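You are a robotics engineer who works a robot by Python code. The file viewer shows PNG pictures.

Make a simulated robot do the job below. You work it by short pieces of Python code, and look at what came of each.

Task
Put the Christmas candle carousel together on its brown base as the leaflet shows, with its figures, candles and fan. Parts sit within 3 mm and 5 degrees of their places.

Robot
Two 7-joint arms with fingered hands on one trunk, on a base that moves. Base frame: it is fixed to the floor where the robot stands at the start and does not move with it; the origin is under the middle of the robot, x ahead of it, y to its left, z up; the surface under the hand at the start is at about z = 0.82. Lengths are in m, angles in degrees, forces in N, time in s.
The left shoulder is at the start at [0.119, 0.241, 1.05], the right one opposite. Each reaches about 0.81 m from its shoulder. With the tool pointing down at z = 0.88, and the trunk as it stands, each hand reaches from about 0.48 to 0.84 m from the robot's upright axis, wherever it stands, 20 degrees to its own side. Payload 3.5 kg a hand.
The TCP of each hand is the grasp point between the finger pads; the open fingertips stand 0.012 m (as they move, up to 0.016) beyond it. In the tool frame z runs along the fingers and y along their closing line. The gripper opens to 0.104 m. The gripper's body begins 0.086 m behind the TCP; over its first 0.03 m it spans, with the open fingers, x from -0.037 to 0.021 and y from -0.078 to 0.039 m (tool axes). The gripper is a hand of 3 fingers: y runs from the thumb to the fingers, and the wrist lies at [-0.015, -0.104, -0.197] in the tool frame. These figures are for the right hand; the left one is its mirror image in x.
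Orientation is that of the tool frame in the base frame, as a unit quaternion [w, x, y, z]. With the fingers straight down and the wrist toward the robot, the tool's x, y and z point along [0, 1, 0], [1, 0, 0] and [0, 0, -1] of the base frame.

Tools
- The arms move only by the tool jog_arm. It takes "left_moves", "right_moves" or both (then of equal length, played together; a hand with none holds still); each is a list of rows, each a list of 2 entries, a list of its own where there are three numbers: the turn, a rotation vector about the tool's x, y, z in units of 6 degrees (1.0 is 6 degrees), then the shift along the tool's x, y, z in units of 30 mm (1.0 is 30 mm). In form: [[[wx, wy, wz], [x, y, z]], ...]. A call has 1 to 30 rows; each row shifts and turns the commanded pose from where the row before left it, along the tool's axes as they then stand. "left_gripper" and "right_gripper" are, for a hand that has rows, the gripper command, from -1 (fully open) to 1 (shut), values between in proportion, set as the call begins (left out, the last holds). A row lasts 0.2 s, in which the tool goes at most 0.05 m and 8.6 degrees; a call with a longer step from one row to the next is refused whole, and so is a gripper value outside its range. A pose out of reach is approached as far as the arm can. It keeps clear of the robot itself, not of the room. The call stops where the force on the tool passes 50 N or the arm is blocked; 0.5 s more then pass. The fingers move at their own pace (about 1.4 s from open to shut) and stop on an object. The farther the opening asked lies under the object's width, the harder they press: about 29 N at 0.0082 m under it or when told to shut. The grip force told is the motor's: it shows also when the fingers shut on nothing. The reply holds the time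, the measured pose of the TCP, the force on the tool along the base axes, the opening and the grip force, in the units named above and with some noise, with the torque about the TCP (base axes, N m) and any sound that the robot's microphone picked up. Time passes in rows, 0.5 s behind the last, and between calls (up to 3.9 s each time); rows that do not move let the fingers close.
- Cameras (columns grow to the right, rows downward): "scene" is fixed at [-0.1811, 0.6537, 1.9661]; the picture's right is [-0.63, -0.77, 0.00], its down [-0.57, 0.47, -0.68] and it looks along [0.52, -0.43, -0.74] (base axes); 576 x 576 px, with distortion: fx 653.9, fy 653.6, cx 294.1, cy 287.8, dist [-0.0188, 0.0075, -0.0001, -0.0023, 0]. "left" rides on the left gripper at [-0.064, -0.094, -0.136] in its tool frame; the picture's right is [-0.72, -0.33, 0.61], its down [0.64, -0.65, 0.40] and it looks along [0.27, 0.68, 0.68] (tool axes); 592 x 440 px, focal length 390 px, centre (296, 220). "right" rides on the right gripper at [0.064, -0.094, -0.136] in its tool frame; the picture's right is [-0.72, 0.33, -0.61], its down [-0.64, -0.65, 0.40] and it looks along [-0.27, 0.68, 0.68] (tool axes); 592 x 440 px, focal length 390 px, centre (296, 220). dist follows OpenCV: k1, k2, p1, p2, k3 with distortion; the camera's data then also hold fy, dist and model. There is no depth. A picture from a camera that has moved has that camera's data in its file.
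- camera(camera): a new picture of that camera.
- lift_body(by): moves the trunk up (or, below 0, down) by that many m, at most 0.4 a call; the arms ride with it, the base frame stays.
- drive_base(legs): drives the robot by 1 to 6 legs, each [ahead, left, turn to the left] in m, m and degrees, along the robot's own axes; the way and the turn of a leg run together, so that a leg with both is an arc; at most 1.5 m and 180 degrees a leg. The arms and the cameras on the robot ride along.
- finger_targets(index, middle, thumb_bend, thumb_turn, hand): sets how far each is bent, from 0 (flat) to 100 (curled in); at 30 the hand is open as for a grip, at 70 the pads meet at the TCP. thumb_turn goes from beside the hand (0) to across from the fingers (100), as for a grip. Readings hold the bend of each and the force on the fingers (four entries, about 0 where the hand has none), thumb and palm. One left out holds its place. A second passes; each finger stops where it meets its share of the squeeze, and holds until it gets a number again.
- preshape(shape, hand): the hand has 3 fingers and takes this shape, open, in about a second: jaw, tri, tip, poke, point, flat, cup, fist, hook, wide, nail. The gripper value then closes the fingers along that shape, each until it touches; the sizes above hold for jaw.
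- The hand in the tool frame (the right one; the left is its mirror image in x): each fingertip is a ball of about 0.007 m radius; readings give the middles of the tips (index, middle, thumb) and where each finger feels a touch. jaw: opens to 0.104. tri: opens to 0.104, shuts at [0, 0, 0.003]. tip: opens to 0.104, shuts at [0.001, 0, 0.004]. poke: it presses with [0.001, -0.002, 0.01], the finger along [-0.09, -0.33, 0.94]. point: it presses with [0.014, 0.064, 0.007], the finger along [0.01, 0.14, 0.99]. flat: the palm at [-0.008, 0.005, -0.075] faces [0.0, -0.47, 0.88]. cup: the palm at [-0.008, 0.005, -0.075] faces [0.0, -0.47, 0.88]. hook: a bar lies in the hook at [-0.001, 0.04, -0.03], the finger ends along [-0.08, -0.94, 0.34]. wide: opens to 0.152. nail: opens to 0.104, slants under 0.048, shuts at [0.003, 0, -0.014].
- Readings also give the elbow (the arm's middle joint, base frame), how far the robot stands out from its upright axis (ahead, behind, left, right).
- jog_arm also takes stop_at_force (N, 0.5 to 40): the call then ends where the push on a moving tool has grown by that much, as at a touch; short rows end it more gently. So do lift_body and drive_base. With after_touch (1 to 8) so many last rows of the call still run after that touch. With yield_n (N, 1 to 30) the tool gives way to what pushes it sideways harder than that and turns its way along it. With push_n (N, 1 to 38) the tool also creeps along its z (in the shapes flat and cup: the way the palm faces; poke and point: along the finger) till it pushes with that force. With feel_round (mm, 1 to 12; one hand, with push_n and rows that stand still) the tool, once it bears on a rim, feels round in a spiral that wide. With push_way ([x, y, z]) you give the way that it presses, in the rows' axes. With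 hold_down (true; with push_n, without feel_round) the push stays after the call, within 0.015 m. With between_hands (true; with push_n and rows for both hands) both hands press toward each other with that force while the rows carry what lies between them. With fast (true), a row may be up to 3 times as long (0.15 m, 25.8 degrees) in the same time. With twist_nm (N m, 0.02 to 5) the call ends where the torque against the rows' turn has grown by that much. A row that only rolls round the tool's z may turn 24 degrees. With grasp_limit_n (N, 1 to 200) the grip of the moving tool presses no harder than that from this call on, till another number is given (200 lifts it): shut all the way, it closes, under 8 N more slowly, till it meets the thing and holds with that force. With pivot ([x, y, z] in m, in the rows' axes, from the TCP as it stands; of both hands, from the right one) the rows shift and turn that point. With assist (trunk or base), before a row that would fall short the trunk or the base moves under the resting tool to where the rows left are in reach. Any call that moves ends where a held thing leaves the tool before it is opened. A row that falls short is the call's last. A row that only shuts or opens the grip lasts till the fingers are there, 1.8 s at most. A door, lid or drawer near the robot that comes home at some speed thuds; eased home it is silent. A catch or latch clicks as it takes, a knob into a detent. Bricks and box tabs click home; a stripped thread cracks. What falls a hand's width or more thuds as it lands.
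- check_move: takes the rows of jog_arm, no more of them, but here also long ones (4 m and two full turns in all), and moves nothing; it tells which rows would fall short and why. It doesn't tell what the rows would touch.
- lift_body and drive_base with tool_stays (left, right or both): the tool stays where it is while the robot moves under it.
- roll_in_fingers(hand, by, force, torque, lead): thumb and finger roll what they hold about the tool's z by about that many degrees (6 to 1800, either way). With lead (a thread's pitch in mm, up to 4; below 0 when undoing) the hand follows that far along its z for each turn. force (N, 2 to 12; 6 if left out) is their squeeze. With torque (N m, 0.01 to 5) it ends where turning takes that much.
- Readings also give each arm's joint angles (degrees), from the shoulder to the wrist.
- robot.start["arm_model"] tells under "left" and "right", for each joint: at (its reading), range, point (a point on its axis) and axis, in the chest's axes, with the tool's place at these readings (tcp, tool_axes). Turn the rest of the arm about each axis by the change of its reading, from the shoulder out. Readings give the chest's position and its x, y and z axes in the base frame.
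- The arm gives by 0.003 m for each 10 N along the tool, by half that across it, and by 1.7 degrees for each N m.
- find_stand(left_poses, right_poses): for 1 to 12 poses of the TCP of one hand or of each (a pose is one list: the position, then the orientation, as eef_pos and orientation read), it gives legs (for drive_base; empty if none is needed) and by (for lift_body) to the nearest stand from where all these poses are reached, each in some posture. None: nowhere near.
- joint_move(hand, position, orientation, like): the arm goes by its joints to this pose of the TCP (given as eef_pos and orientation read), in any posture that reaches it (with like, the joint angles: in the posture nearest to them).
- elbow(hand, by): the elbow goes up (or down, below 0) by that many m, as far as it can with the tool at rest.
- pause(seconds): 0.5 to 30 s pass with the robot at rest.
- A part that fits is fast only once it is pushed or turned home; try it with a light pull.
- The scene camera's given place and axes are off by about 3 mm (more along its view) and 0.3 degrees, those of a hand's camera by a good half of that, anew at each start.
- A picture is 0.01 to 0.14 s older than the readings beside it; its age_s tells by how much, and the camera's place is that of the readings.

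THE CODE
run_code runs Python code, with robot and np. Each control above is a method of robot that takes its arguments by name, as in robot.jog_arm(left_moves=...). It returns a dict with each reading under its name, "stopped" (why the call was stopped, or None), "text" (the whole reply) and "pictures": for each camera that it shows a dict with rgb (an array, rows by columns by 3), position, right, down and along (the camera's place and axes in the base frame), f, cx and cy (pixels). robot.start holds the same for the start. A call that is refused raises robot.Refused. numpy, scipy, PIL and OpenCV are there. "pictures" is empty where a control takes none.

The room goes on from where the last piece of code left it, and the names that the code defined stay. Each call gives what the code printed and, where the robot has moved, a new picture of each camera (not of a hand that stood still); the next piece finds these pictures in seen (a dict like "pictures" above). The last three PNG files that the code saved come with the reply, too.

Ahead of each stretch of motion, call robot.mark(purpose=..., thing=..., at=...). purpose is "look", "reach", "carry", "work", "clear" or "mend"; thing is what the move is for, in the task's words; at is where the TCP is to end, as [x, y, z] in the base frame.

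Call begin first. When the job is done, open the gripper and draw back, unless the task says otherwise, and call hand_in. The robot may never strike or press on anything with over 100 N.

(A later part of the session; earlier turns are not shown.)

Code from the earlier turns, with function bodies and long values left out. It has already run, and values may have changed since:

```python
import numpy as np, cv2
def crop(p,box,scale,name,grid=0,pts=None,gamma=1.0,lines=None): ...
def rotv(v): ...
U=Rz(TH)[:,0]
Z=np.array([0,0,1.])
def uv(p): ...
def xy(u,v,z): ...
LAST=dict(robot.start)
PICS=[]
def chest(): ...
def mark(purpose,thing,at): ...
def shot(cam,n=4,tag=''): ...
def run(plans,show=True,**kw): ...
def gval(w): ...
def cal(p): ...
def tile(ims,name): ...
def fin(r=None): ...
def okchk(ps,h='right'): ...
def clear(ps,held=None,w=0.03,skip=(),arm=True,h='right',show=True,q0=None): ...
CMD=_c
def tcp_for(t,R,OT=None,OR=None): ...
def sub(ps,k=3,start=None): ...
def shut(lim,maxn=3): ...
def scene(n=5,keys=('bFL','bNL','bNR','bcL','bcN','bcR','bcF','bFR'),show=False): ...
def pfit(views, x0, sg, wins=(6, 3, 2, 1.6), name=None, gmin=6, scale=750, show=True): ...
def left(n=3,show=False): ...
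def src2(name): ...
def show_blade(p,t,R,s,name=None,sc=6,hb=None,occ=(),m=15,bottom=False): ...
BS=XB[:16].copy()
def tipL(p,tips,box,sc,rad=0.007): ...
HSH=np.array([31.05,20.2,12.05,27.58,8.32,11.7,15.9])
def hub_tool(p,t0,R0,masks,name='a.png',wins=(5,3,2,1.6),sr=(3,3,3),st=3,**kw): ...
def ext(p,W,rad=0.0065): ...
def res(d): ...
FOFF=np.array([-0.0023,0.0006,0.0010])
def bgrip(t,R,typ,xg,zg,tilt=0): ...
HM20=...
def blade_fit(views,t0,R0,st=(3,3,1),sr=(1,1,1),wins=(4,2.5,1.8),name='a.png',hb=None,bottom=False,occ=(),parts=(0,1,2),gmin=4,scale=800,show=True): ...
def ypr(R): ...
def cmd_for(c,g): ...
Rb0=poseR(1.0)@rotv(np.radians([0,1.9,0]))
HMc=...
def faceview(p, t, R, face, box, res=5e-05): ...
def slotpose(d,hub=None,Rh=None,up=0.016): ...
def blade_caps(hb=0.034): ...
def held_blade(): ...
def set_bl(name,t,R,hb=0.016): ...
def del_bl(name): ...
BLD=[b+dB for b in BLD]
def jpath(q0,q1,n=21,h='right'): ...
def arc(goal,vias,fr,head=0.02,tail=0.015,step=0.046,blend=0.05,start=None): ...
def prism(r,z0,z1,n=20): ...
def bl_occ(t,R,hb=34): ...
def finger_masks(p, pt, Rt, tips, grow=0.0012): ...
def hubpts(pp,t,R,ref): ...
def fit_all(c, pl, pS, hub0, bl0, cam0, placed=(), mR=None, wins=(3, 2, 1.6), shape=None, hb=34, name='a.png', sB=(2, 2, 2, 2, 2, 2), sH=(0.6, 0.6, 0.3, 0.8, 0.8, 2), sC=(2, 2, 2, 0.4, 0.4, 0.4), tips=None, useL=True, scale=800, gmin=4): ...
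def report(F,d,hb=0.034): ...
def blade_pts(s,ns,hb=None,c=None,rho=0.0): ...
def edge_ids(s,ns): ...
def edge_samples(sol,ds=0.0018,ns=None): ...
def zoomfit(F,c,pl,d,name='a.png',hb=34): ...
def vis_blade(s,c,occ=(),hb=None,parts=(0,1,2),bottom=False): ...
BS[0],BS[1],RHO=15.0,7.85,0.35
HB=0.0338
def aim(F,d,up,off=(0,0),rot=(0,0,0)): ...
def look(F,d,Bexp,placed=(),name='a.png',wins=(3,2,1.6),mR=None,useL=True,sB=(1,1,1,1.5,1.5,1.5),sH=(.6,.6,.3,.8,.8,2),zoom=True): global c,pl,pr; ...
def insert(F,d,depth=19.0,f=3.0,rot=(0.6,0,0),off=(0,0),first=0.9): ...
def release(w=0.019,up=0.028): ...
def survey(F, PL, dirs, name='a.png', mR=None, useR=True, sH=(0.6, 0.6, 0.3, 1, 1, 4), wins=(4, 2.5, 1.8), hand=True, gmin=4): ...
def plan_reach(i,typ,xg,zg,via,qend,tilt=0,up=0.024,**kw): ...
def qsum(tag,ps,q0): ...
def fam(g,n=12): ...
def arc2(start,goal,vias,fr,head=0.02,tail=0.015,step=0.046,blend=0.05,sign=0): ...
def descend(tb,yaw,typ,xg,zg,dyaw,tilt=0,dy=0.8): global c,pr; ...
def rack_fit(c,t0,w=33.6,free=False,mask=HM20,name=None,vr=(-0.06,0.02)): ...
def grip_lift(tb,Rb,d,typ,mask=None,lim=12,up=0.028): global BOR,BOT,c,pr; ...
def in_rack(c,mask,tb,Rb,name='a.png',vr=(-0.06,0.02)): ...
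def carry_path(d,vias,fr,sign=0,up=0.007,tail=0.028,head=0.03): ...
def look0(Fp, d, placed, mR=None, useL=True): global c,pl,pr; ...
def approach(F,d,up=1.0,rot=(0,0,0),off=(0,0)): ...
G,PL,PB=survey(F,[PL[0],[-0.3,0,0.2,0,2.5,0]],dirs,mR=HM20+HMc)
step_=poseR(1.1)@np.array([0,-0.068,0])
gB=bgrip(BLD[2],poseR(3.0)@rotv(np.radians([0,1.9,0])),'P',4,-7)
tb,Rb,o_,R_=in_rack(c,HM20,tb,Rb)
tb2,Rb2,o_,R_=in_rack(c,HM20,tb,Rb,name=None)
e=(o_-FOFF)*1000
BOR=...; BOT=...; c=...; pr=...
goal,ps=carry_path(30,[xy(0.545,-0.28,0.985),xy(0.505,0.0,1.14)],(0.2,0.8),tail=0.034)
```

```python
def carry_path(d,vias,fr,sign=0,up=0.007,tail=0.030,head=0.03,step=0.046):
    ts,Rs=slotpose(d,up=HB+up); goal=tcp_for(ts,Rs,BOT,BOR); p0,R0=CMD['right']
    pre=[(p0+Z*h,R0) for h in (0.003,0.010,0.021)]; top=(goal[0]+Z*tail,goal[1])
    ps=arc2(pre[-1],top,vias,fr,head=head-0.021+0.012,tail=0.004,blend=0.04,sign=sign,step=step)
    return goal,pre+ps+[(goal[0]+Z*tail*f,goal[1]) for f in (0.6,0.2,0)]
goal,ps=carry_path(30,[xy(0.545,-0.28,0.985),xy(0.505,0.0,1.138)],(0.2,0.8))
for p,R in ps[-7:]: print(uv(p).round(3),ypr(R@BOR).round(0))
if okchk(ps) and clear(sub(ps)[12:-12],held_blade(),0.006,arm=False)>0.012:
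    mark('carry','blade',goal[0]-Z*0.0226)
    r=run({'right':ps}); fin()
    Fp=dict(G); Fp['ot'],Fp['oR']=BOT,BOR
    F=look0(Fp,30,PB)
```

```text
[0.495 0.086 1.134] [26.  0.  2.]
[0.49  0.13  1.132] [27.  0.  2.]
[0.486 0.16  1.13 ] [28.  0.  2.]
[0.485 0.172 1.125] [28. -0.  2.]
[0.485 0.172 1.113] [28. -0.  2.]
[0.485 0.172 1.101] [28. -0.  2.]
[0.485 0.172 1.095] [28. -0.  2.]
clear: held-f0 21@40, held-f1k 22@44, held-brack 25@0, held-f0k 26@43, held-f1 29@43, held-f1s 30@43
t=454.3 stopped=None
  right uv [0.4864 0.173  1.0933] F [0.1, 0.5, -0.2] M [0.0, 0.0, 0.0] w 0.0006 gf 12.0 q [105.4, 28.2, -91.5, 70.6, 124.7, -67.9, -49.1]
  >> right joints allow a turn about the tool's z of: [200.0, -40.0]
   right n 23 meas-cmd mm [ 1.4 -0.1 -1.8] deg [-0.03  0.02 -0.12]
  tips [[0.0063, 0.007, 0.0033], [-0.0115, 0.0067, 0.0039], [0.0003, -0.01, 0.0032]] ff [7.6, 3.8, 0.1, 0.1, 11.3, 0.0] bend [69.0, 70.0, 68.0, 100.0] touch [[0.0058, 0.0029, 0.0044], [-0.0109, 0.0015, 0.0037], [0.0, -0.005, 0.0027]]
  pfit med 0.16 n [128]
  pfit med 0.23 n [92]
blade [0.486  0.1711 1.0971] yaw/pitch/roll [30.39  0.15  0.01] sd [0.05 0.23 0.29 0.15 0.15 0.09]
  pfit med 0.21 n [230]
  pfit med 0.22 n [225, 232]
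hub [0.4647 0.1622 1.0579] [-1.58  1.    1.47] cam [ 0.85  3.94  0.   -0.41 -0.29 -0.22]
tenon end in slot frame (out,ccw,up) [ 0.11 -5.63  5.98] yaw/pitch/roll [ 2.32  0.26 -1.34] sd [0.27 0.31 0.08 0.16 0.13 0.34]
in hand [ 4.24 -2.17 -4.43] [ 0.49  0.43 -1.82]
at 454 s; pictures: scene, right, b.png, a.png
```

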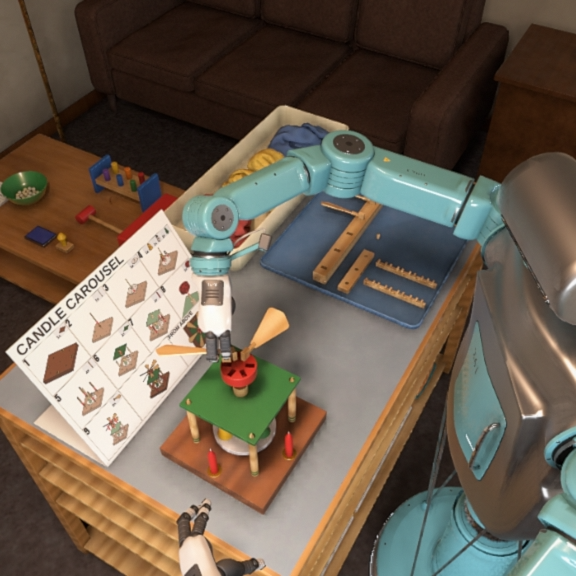

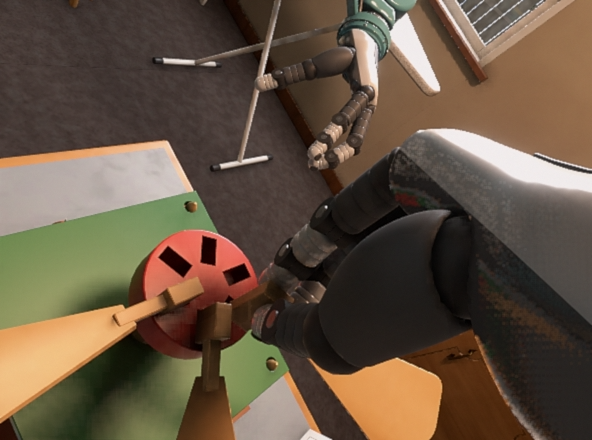

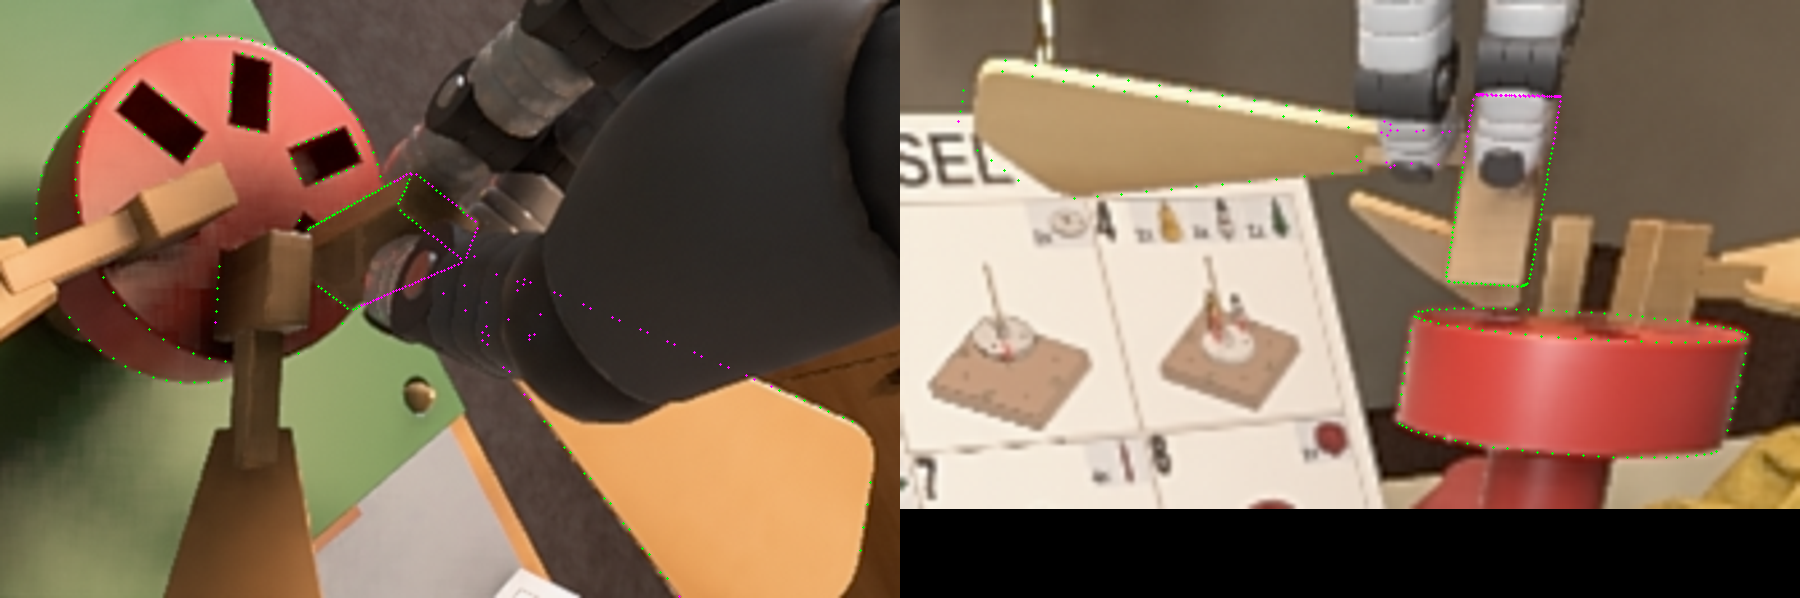

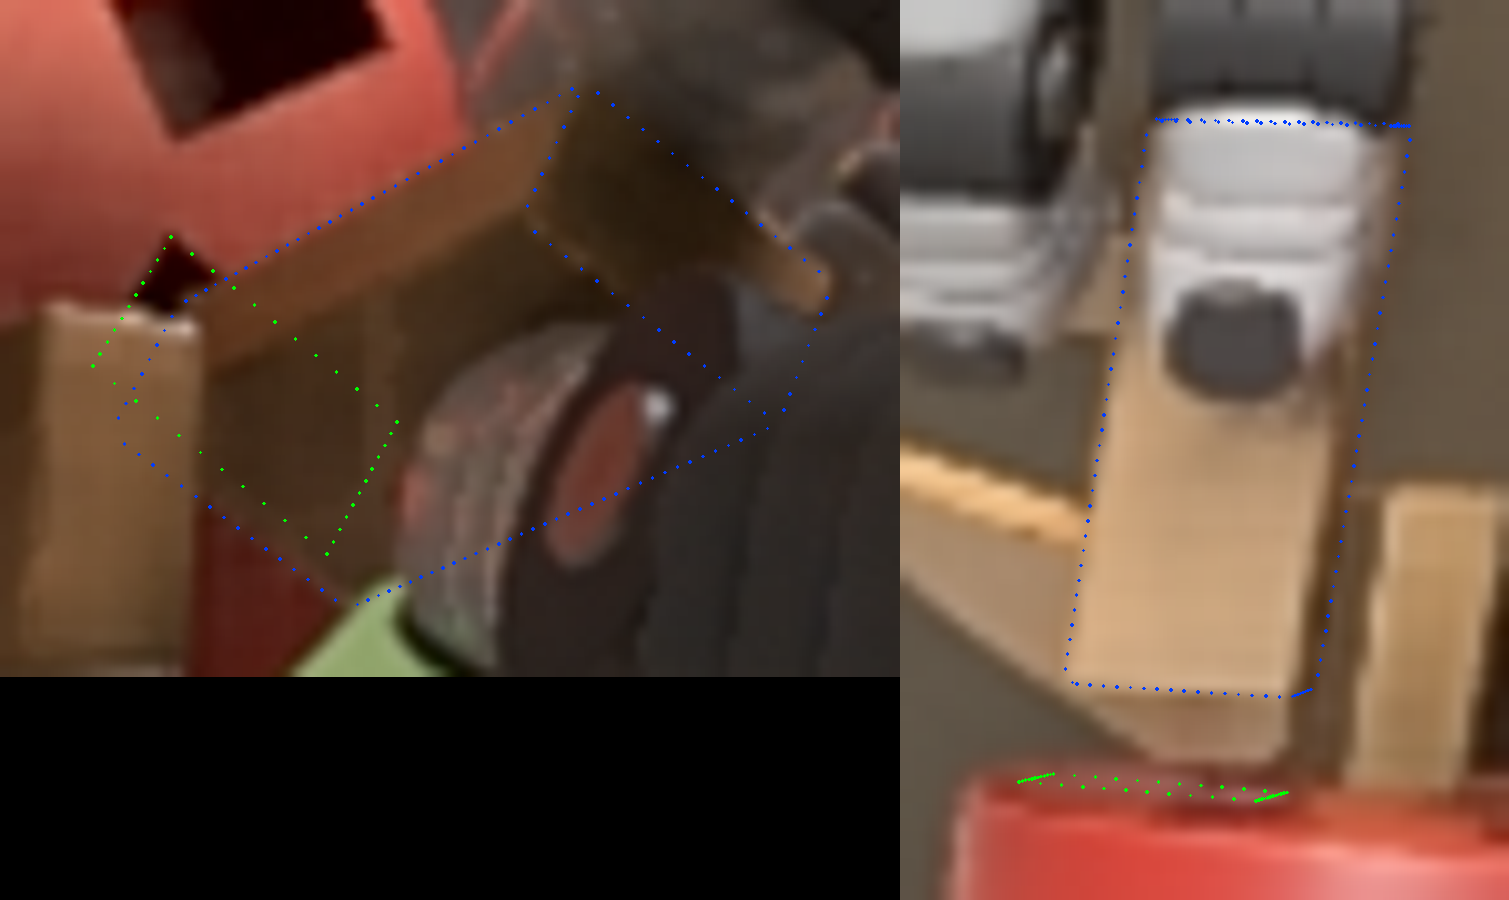

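```python
r=approach(F,30,0.9,rot=(-0.3,0,0))
F=look(F,30,None,PB)
```

```text
[-2.5   4.31 -4.88]
t=455.3 stopped=None
  right uv [0.485  0.176  1.0896] F [0.3, 0.2, -0.4] M [0.0, 0.03, 0.0] w 0.0006 gf 11.9 q [104.9, 28.9, -91.6, 72.5, 123.8, -65.0, -46.4]
  >> right joints allow a turn about the tool's z of: [190.0, -50.0]
   right n 3 meas-cmd mm [ 1.8 -0.3 -0.1] deg [-0.31 -0.    0.24]
  tips [[0.0063, 0.007, 0.0033], [-0.0115, 0.0067, 0.0039], [0.0003, -0.01, 0.0032]] ff [7.7, 3.8, 0.0, 0.0, 11.3, 0.1] bend [69.0, 70.0, 68.0, 100.0] touch [[0.0061, 0.0021, 0.0039], [-0.0105, 0.0022, 0.004], [0.0001, -0.005, 0.0028]]
  pfit med 0.19 n [227]
  pfit med 0.24 n [229, 233]
hub [0.4649 0.1619 1.0579] [-1.99  1.19  1.62] cam [ 0.29  2.23  0.08 -0.65 -0.29  0.18]
tenon end in slot frame (out,ccw,up) [ 0.04 -0.02  1.23] yaw/pitch/roll [-0.19  0.01 -0.57] sd [0.26 0.3  0.07 0.17 0.11 0.23]
in hand [ 4.04 -1.88 -4.17] [ 0.39  0.37 -1.99]
at 455 s; pictures: scene, right, b.png, a.png
```

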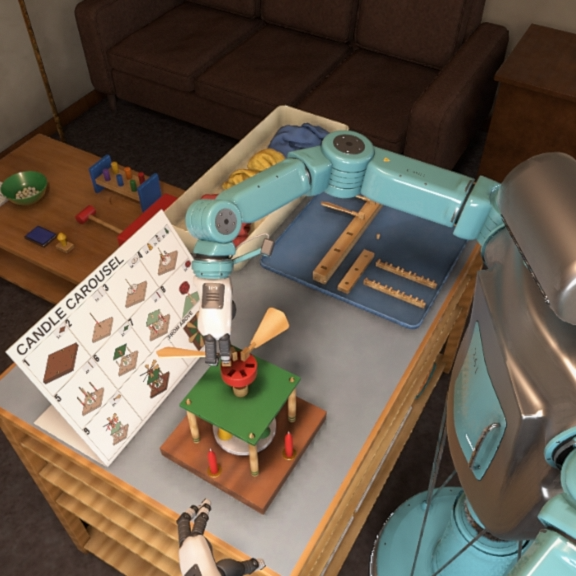

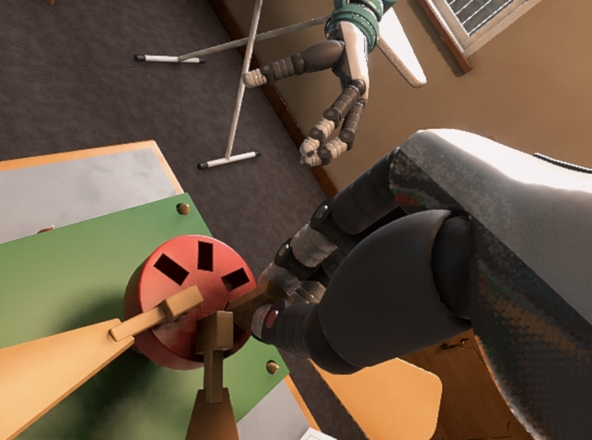

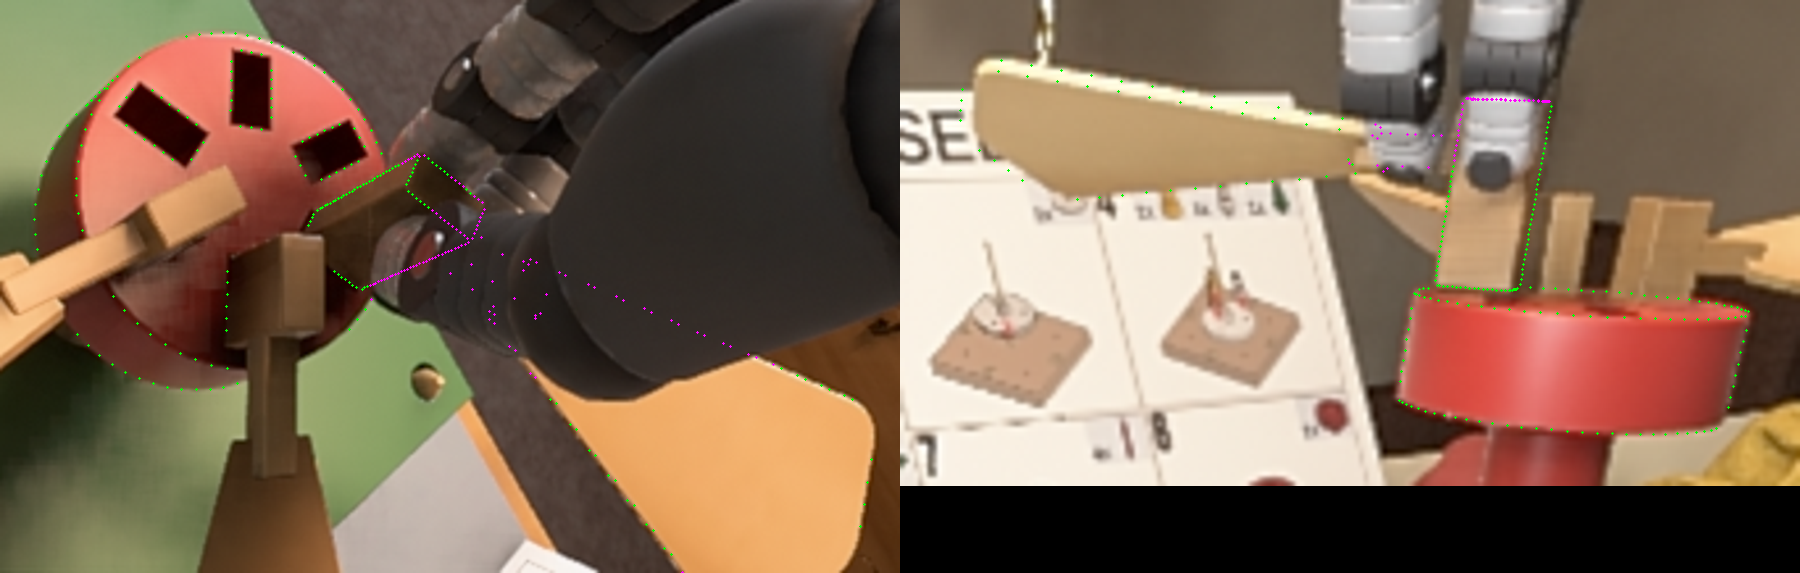

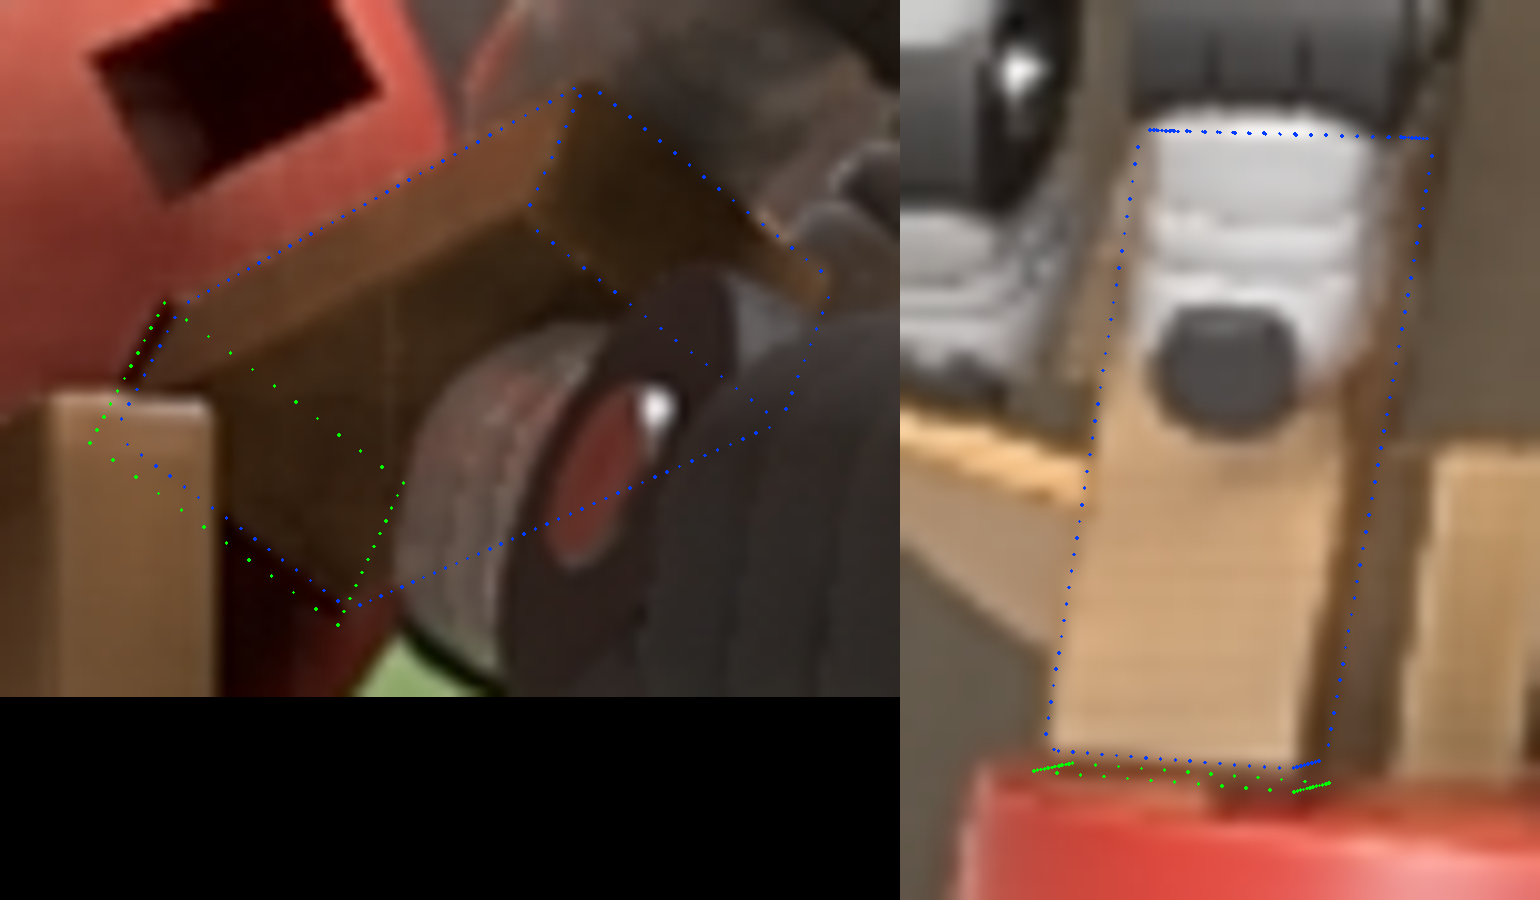

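```python
r=insert(F,30,depth=18,rot=(0,0,0),off=(0.08,0),first=1.0)
F0=F; F=look(F0,30,None,PB,zoom=False,sH=(.6,.6,.3,1,1,4))
```

```text
t=457.9 stopped=stopped in row 9 (right hand): the force on the tool changed by as much as was asked; the commanded pose now lies on the row's line, as far along as the tool got
  right uv [0.4835 0.1767 1.0715] F [1.0, -1.0, 0.3] M [-0.02, -0.01, -0.01] w 0.0014 gf 12.5 q [102.5, 29.5, -91.3, 73.6, 122.8, -63.1, -47.0]
  >> right joints allow a turn about the tool's z of: [200.0, -50.0] | stopped in row 9 (right hand): the force on the tool changed by as much as was asked; the commanded pose now lies on the row's line, as far along as the tool got
   right n 9 meas-cmd mm [-0.   0.   0.9] deg [-0.16  0.13 -0.02]
   (resync)
  tips [[0.0063, 0.007, 0.0033], [-0.0115, 0.0067, 0.0039], [-0.0007, -0.0105, 0.0024]] ff [7.7, 3.6, 0.1, 0.0, 11.3, 0.1] bend [69.0, 70.0, 68.0, 100.0] touch [[0.0058, 0.0032, 0.0031], [-0.0106, 0.0019, 0.0042], [-0.0008, -0.0055, 0.0026]]
sank 17.0
  pfit med 0.18 n [189]
  pfit med 0.21 n [193, 181]
hub [0.4645 0.1618 1.0576] [-0.18  1.49  1.  ] cam [-0.18  3.28 -0.54 -0.88 -0.32  0.56]
tenon end in slot frame (out,ccw,up) [  0.03  -0.43 -15.46] yaw/pitch/roll [-1.31 -0.41 -0.03] sd [0.28 0.34 0.13 0.21 0.16 0.37]
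in hand [ 3.99 -1.78 -4.67] [ 1.41  0.72 -2.92]
at 458 s; pictures: scene, right, b.png
```

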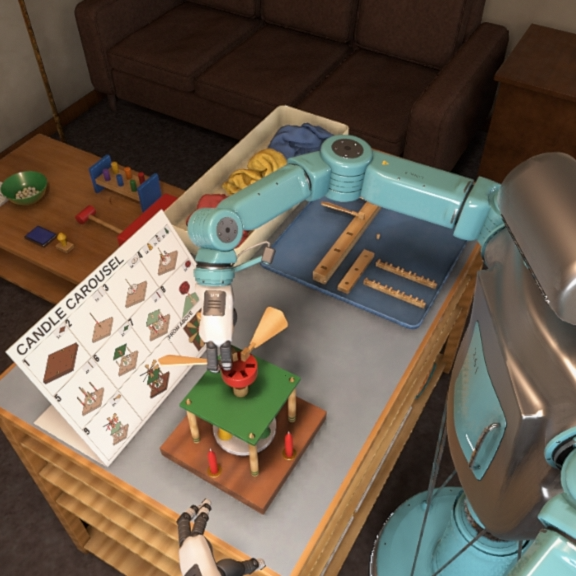

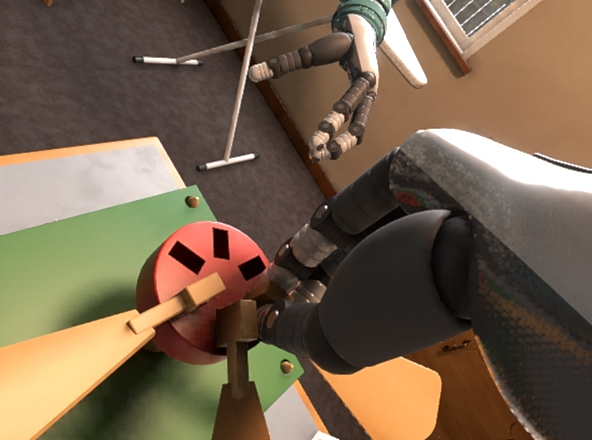

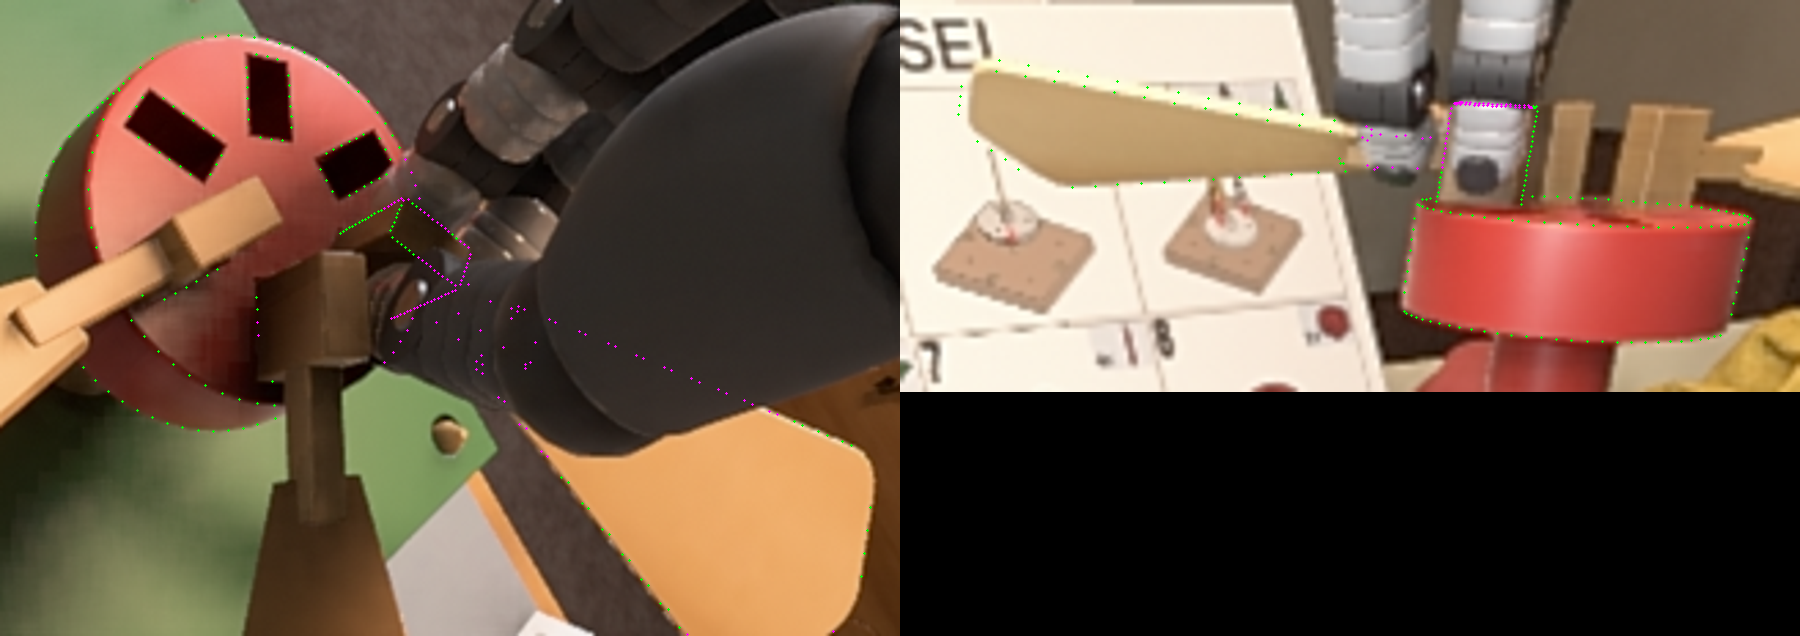

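```python
r=release(0.012)
pr=shot('right',4); c=cal(pr); pl=left(4); pS=scene(5)
dirs=[-90,-30,30]
G,PL,PB=survey(F,list(PL)+[[-0.3,0,0.2,0,2.5,0]],dirs,mR=HM20+HMc)
```

```text
t=460.2 stopped=None
  right uv [0.4831 0.1765 1.1007] F [0.3, -0.3, 0.5] M [0.0, 0.02, 0.01] w 0.0106 gf 0.0 q [104.8, 29.1, -89.6, 72.5, 123.4, -66.1, -45.7]
  >> right joints allow a turn about the tool's z of: [190.0, -50.0]
   right n 5 meas-cmd mm [-0.1 -0.2  1. ] deg [-0.07  0.15 -0.05]
  tips [[0.006, 0.0123, 0.0039], [-0.0117, 0.0134, 0.0036], [-0.0002, -0.0136, 0.0033]] ff [0.0, 0.0, 0.0, 0.0, 0.0, 0.1] bend [65.0, 66.0, 65.0, 100.0] touch None
  pfit med 0.23 n [444, 469, 248]
hub [0.4653 0.1625 1.0579] [-0.83  1.61  1.3 ] cam [-0.22  2.01 -0.1  -0.49 -0.17  0.05]
 blade -90 out,ccw,up [-0.43 -0.19  0.41] yaw,pitch,roll [0.08 2.77 0.72]
 blade -30 out,ccw,up [-0.15  0.21  0.36] yaw,pitch,roll [-0.45  2.24  1.53]
 blade 30 out,ccw,up [-0.01  0.13  0.31] yaw,pitch,roll [-0.05  2.3  -0.53]
at 460 s; pictures: scene, right, a.png
```

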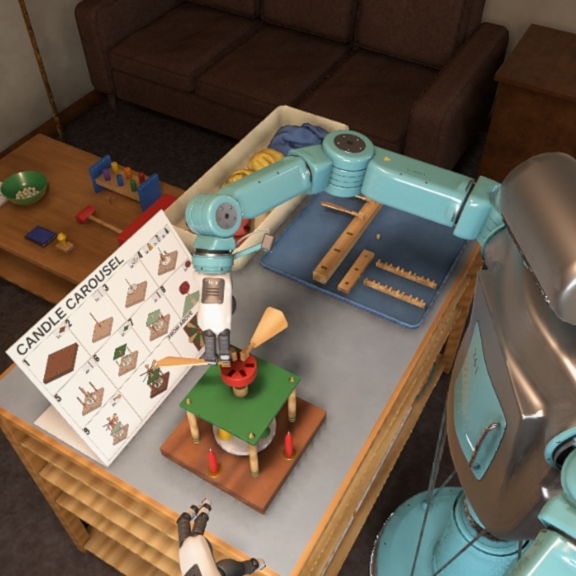

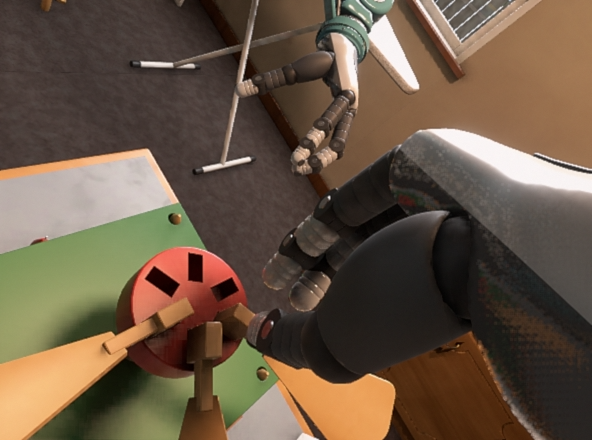

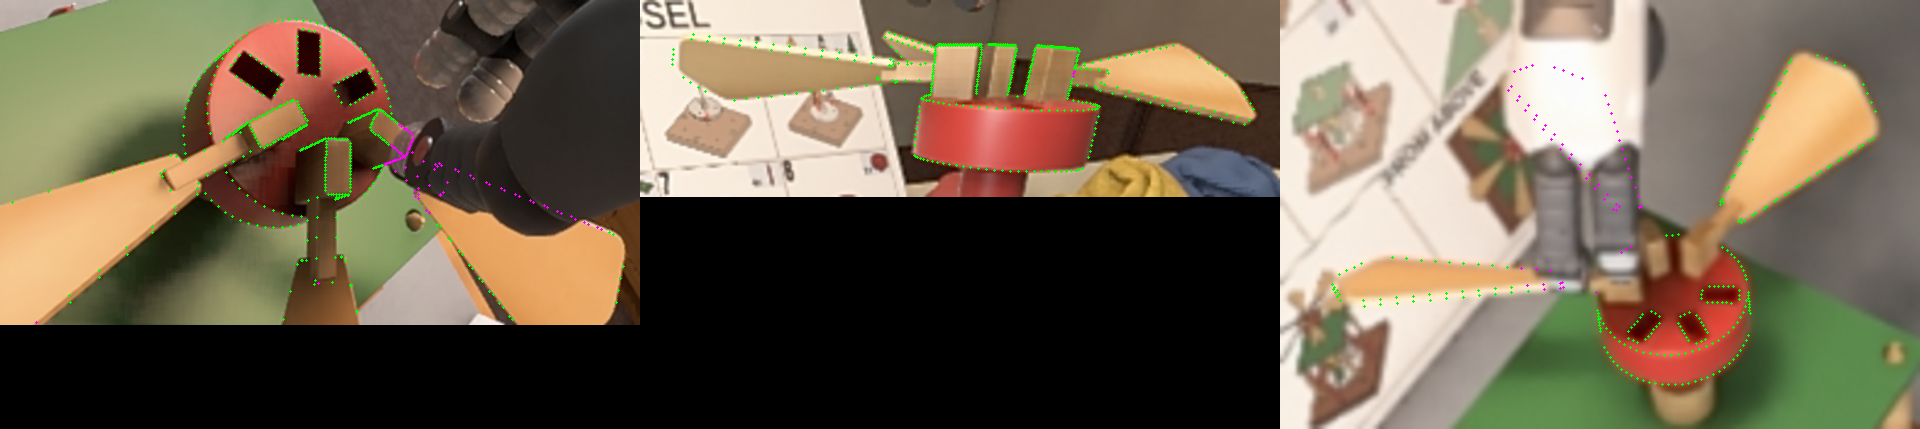

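```python
HUBP,HUBR=G['H']
for i,B in enumerate(PB): set_bl('f%d'%i,*B,hb=0.018)
BLD[2]=xy(0.5495,-0.4292,0.8675)
for i in range(3,6): BLD[i]=BLD[2]+step_*(i-2); set_bl('bl%d'%i,BLD[i],Rb0,hb=0.018)
gB=bgrip(BLD[3],Rb0,'M',5,-7.5); hv=(gB[0]+Z*0.022,gB[1]); q0=np.array(LAST['right_joint angles'],float); ch=chest()
for vi,fr in [([xy(0.50,0.02,1.115),xy(0.545,-0.35,0.955)],(0.25,0.8)),([xy(0.50,0.02,1.115),xy(0.53,-0.15,0.98),xy(0.55,-0.38,0.93)],(0.25,0.5,0.85)),([xy(0.53,0.02,1.115),xy(0.58,-0.15,0.98),xy(0.57,-0.38,0.93)],(0.25,0.5,0.85)),([xy(0.50,0.01,1.112),xy(0.52,-0.10,0.95),xy(0.55,-0.38,0.92)],(0.15,0.3,0.75))]:
    ps=arc2(CMD['right'],hv,vi,fr,head=0.012,tail=0.022,blend=0.04,sign=-1,step=0.048)
    qsum('',ps,q0)
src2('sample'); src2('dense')
```

```text
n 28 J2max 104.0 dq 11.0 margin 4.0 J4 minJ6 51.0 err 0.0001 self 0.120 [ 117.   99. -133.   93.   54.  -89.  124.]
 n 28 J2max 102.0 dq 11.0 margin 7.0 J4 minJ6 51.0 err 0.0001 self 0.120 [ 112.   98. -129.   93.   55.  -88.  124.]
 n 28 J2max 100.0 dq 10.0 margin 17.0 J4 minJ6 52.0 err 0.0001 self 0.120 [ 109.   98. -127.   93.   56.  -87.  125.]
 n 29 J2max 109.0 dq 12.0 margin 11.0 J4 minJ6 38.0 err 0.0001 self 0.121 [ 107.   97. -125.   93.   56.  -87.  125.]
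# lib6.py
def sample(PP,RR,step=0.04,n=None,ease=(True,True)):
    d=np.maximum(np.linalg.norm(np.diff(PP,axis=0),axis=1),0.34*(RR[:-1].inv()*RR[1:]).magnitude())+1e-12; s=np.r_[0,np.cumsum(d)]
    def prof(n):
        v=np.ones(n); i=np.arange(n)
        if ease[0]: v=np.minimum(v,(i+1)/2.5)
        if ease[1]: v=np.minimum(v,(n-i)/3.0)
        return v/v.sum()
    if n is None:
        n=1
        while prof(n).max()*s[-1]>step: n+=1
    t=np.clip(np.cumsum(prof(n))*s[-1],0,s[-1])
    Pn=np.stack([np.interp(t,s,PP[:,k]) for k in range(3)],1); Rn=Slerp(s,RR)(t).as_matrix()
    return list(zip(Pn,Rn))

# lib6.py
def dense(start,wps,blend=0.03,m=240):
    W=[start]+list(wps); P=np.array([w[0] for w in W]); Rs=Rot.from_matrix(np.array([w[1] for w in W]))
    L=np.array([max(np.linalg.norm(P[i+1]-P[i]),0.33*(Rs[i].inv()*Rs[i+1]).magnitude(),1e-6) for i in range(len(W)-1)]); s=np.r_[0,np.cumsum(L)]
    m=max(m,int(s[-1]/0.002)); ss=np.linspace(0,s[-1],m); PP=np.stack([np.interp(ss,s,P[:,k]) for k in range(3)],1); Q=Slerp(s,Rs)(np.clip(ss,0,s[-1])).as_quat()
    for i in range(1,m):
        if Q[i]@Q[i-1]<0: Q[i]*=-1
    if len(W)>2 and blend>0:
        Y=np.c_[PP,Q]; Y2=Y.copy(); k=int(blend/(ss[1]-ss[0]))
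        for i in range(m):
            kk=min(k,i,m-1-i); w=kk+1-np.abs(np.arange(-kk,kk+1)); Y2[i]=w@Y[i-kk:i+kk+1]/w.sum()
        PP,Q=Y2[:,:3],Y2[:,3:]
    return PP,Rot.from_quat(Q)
at 460 s; pictures: none, as the robot has not moved
```

```python
ps=arc2(CMD['right'],hv,[xy(0.53,0.02,1.117),xy(0.58,-0.15,0.99),xy(0.57,-0.38,0.935)],(0.25,0.5,0.85),head=0.012,tail=0.022,blend=0.04,sign=-1,step=0.048)
ok=okchk(ps); m1=clear(sub(ps)[3:-6],None,0.02,arm=False); m2=clear(ps,None,0.02)
if ok and m1>0.015:
    mark('reach','blade',gB[0])
    r=run({'right':ps},right_gripper=gval(0.019)); fin()
    pr=shot('right',3); c=cal(pr); crop(pr,(0,0,592,440),1.7,'b.png')
    show_blade(c,BLD[3],Rb0,BS,'a.png',hb=17)
```

```text
clear: hand-f1k 24@0, hand-f0 24@3, hand-f1 25@4, hand-f2 25@0, hand-f2k 26@0, hand-f1s 30@0
clear: hand-bl3 10@27, hand-bl3k 11@27, hand-bl3s 18@27, hand-brack 21@27, hand-f2 22@0, hand-f1k 23@0
t=466.3 stopped=None
  right uv [ 0.5571 -0.4946  0.884 ] F [0.8, -1.0, 0.4] M [0.01, 0.0, -0.02] w 0.0169 gf 0.1 q [109.3, 97.6, -126.9, 92.7, 55.6, -87.4, 125.0]
  >> right joints allow a turn about the tool's z of: [90.0, -80.0]
   right n 28 meas-cmd mm [-1.   0.4 -0.9] deg [-0.1   0.08 -0.12]
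  tips [[0.0059, 0.0164, 0.004], [-0.0108, 0.0169, 0.0044], [0.0001, -0.0172, 0.003]] ff [0.1, 0.0, 0.0, 0.0, 0.0, 0.0] bend [62.0, 63.0, 63.0, 100.0] touch None
at 466 s; pictures: scene, right, b.png, a.png
```

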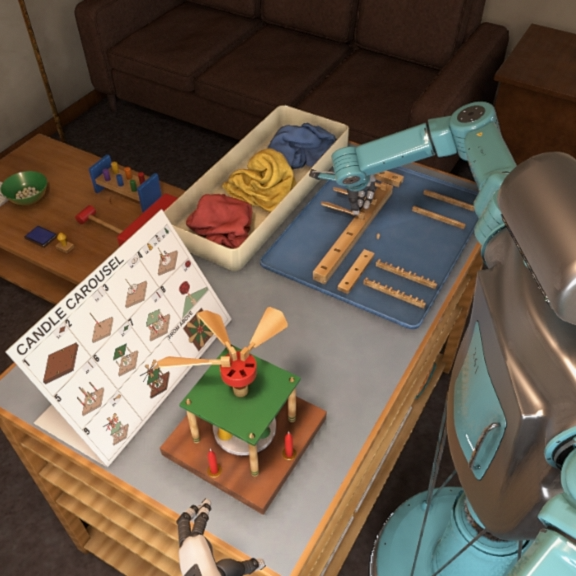

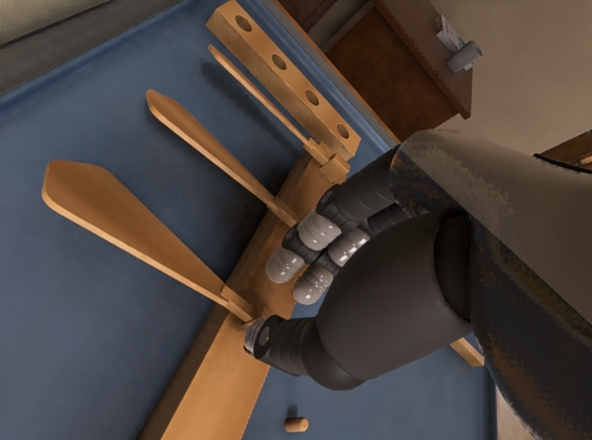

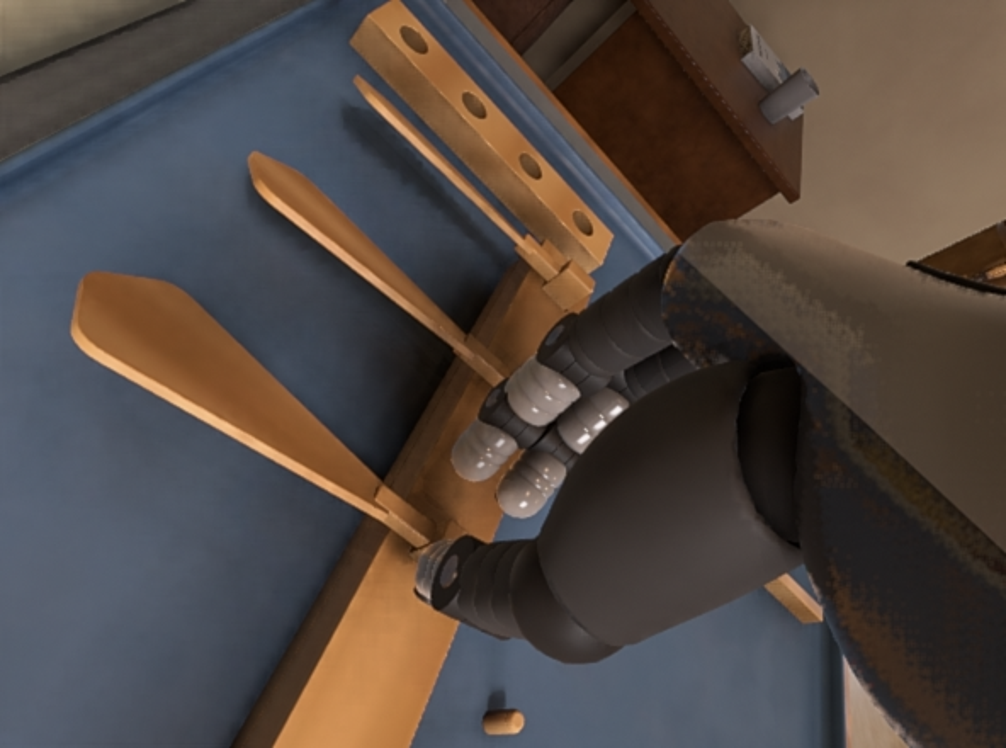

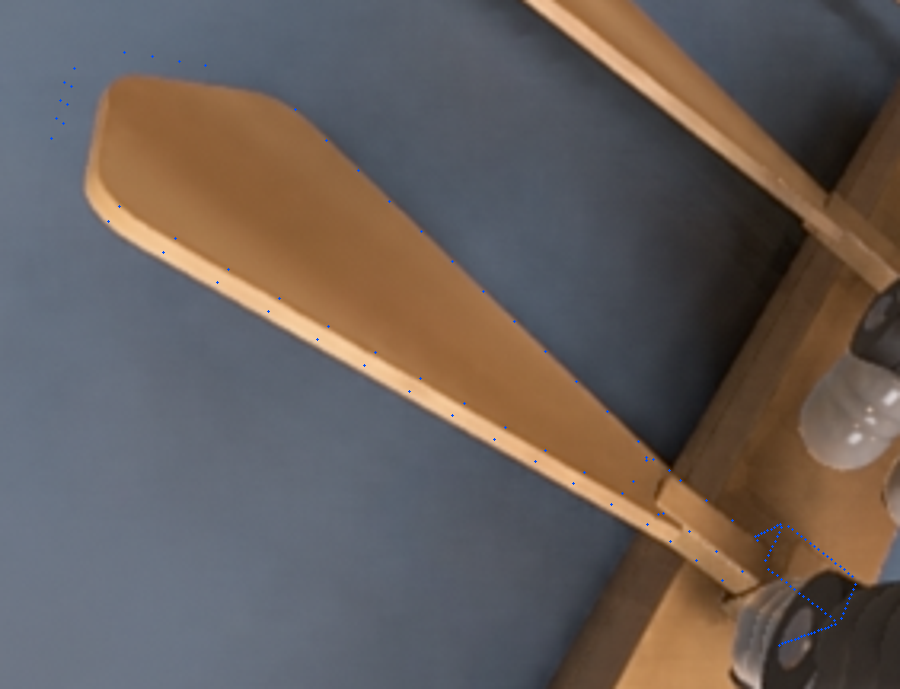

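```python
cM=c
tr=rack_fit(cM,BLD[3]-Z*0.0183,mask=HM20,vr=(0.012,0.09),name='c.png')
k460=[k for k,p in enumerate(PICS) if abs(p['t']-460.2)<0.06]; print([(k,PICS[k]['cam']) for k in k460])
c460=cal([PICS[k] for k in k460 if PICS[k]['cam']=='right'][-1])
idx=[2,3,4,5,6,7,8,9,10,11,12,14]
def mkv(p,getB,x0,ms,occ=(),hb=18,parts=(0,1,2)):
    s=np.r_[BS,RHO]; s[15]=hb; s[idx]+=x0[:12]; t,R=getB(x0); cb=R.T@(p['position']-t); ok,ns=vis_blade(s[:16],cb,[(o-t)@R for o in occ],parts=parts)
    def fn(x,pp):
        s=np.r_[BS,RHO]; s[15]=hb; s[idx]+=x[:12]; t,R=getB(x); P,T=blade_pts(s,ns,c=cb,rho=RHO); return pp,P[ok]@R.T+t,T[ok]@R.T
    return (p,fn,ms)
def dpose(B,y): return B[0]+xy(*y[:3])/1000,rotv(np.radians(xy(*y[3:6])))@B[1]
t3=np.array(BLD[3]); t3=t3+U*(uv(tr)[0]+0.0003-uv(t3)[0])+Z*(tr[2]+0.0183-t3[2])
y=G['cam']; Qc=rotv(np.radians(xy(*y[3:]))); toc=lambda B:(Qc@(B[0]-G['H'][0])+G['H'][0]+xy(*y[:3])/1000,Qc@B[1])
hubS=prism(HSH[0]/1000,-HSH[1]/1000,0)@G['H'][1].T+G['H'][0]
def allv(x):
    Vs=[mkv(cM,lambda x:dpose((t3,Rb0),x[12:18]),x,HM20,hb=17)]
    for j in range(3):
        occ=[hubS]+[o for k in range(3) if k!=j for o in bl_occ(*PB[k],18)]
        gb=lambda x,j=j:dpose(PB[j],x[18+6*j:24+6*j])
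        if j!=1: Vs.append(mkv(pl,gb,x,[],occ)); Vs.append(mkv(pS,gb,x,mS460,occ,parts=(2,)))
        Vs.append(mkv(c460,lambda x,gb=gb:toc(gb(x)),x,HM20+HMc,occ))
    return Vs
mS460=[[(200,285),(232,285),(232,362),(203,362)]]
x=np.zeros(36); x[8]=-2; x[10]=-3
sg=np.r_[[.4,1,1,2,1,1.5,2,1,3,1,3,.4],[.5,2,.4,1,1,1],[.3,.3,.3,1,.7,.7]*3]
for wins in [(6,4),(2.5,1.8)]:
    x,sd=pfit(allv(x),x*np.r_[np.ones(12),np.ones(24)],sg,wins=wins,gmin=4)
print(dict(zip(np.array('lb,wb,ws,zt,zb,xs,zs,gam,x0,w0,x1,w1,x3,w3,th,hb'.split(','))[idx].tolist(),zip(BS[idx].round(2).tolist(),(BS[idx]+x[:12]).round(2).tolist(),sd[:12].round(2).tolist()))))
print(x[12:].reshape(-1,6).round(2))
BSn=BS.copy(); BSn[idx]+=x[:12]; xS=x.copy()
tile([show_blade(cM,*dpose((t3,Rb0),x[12:18]),BSn,hb=17),show_blade(pl,*dpose(PB[2],x[30:36]),BSn,hb=18)],'a.png')
```

```text
pfit med 0.17 n [25]
rack [ 0.5522 -0.4972  0.8487] yaw 0.78 w 33.6 sd [0.96 2.85 0.17 0.01] height under tcp 35.32
[(303, 'right'), (304, 'left'), (305, 'scene')]
  pfit med 0.29 n [91, 147, 62, 124, 107, 148, 46, 71]
  pfit med 0.22 n [87, 148, 64, 127, 104, 150, 49, 73]
{'ws': (5.8, 5.63, 0.08), 'zt': (6.68, 6.36, 0.1), 'zb': (12.4, 13.14, 0.14), 'xs': (28.93, 27.84, 0.1), 'zs': (9.33, 9.78, 0.09), 'gam': (31.59, 31.92, 0.24), 'x0': (22.85, 22.37, 0.08), 'w0': (6.14, 6.07, 0.05), 'x1': (107.21, 105.24, 0.24), 'w1': (26.31, 26.04, 0.11), 'x3': (120.06, 117.89, 0.24), 'th': (2.38, 2.82, 0.06)}
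[[-2.08  0.27 -0.16 -1.8   2.53 -1.5 ]
 [ 0.05 -0.1  -0.01 -0.47  0.15 -0.  ]
 [-0.05  0.01 -0.01  1.51 -1.14 -0.49]
 [ 0.06  0.08  0.02  0.23 -0.42 -0.04]]
at 466 s; pictures: c.png, a.png
```

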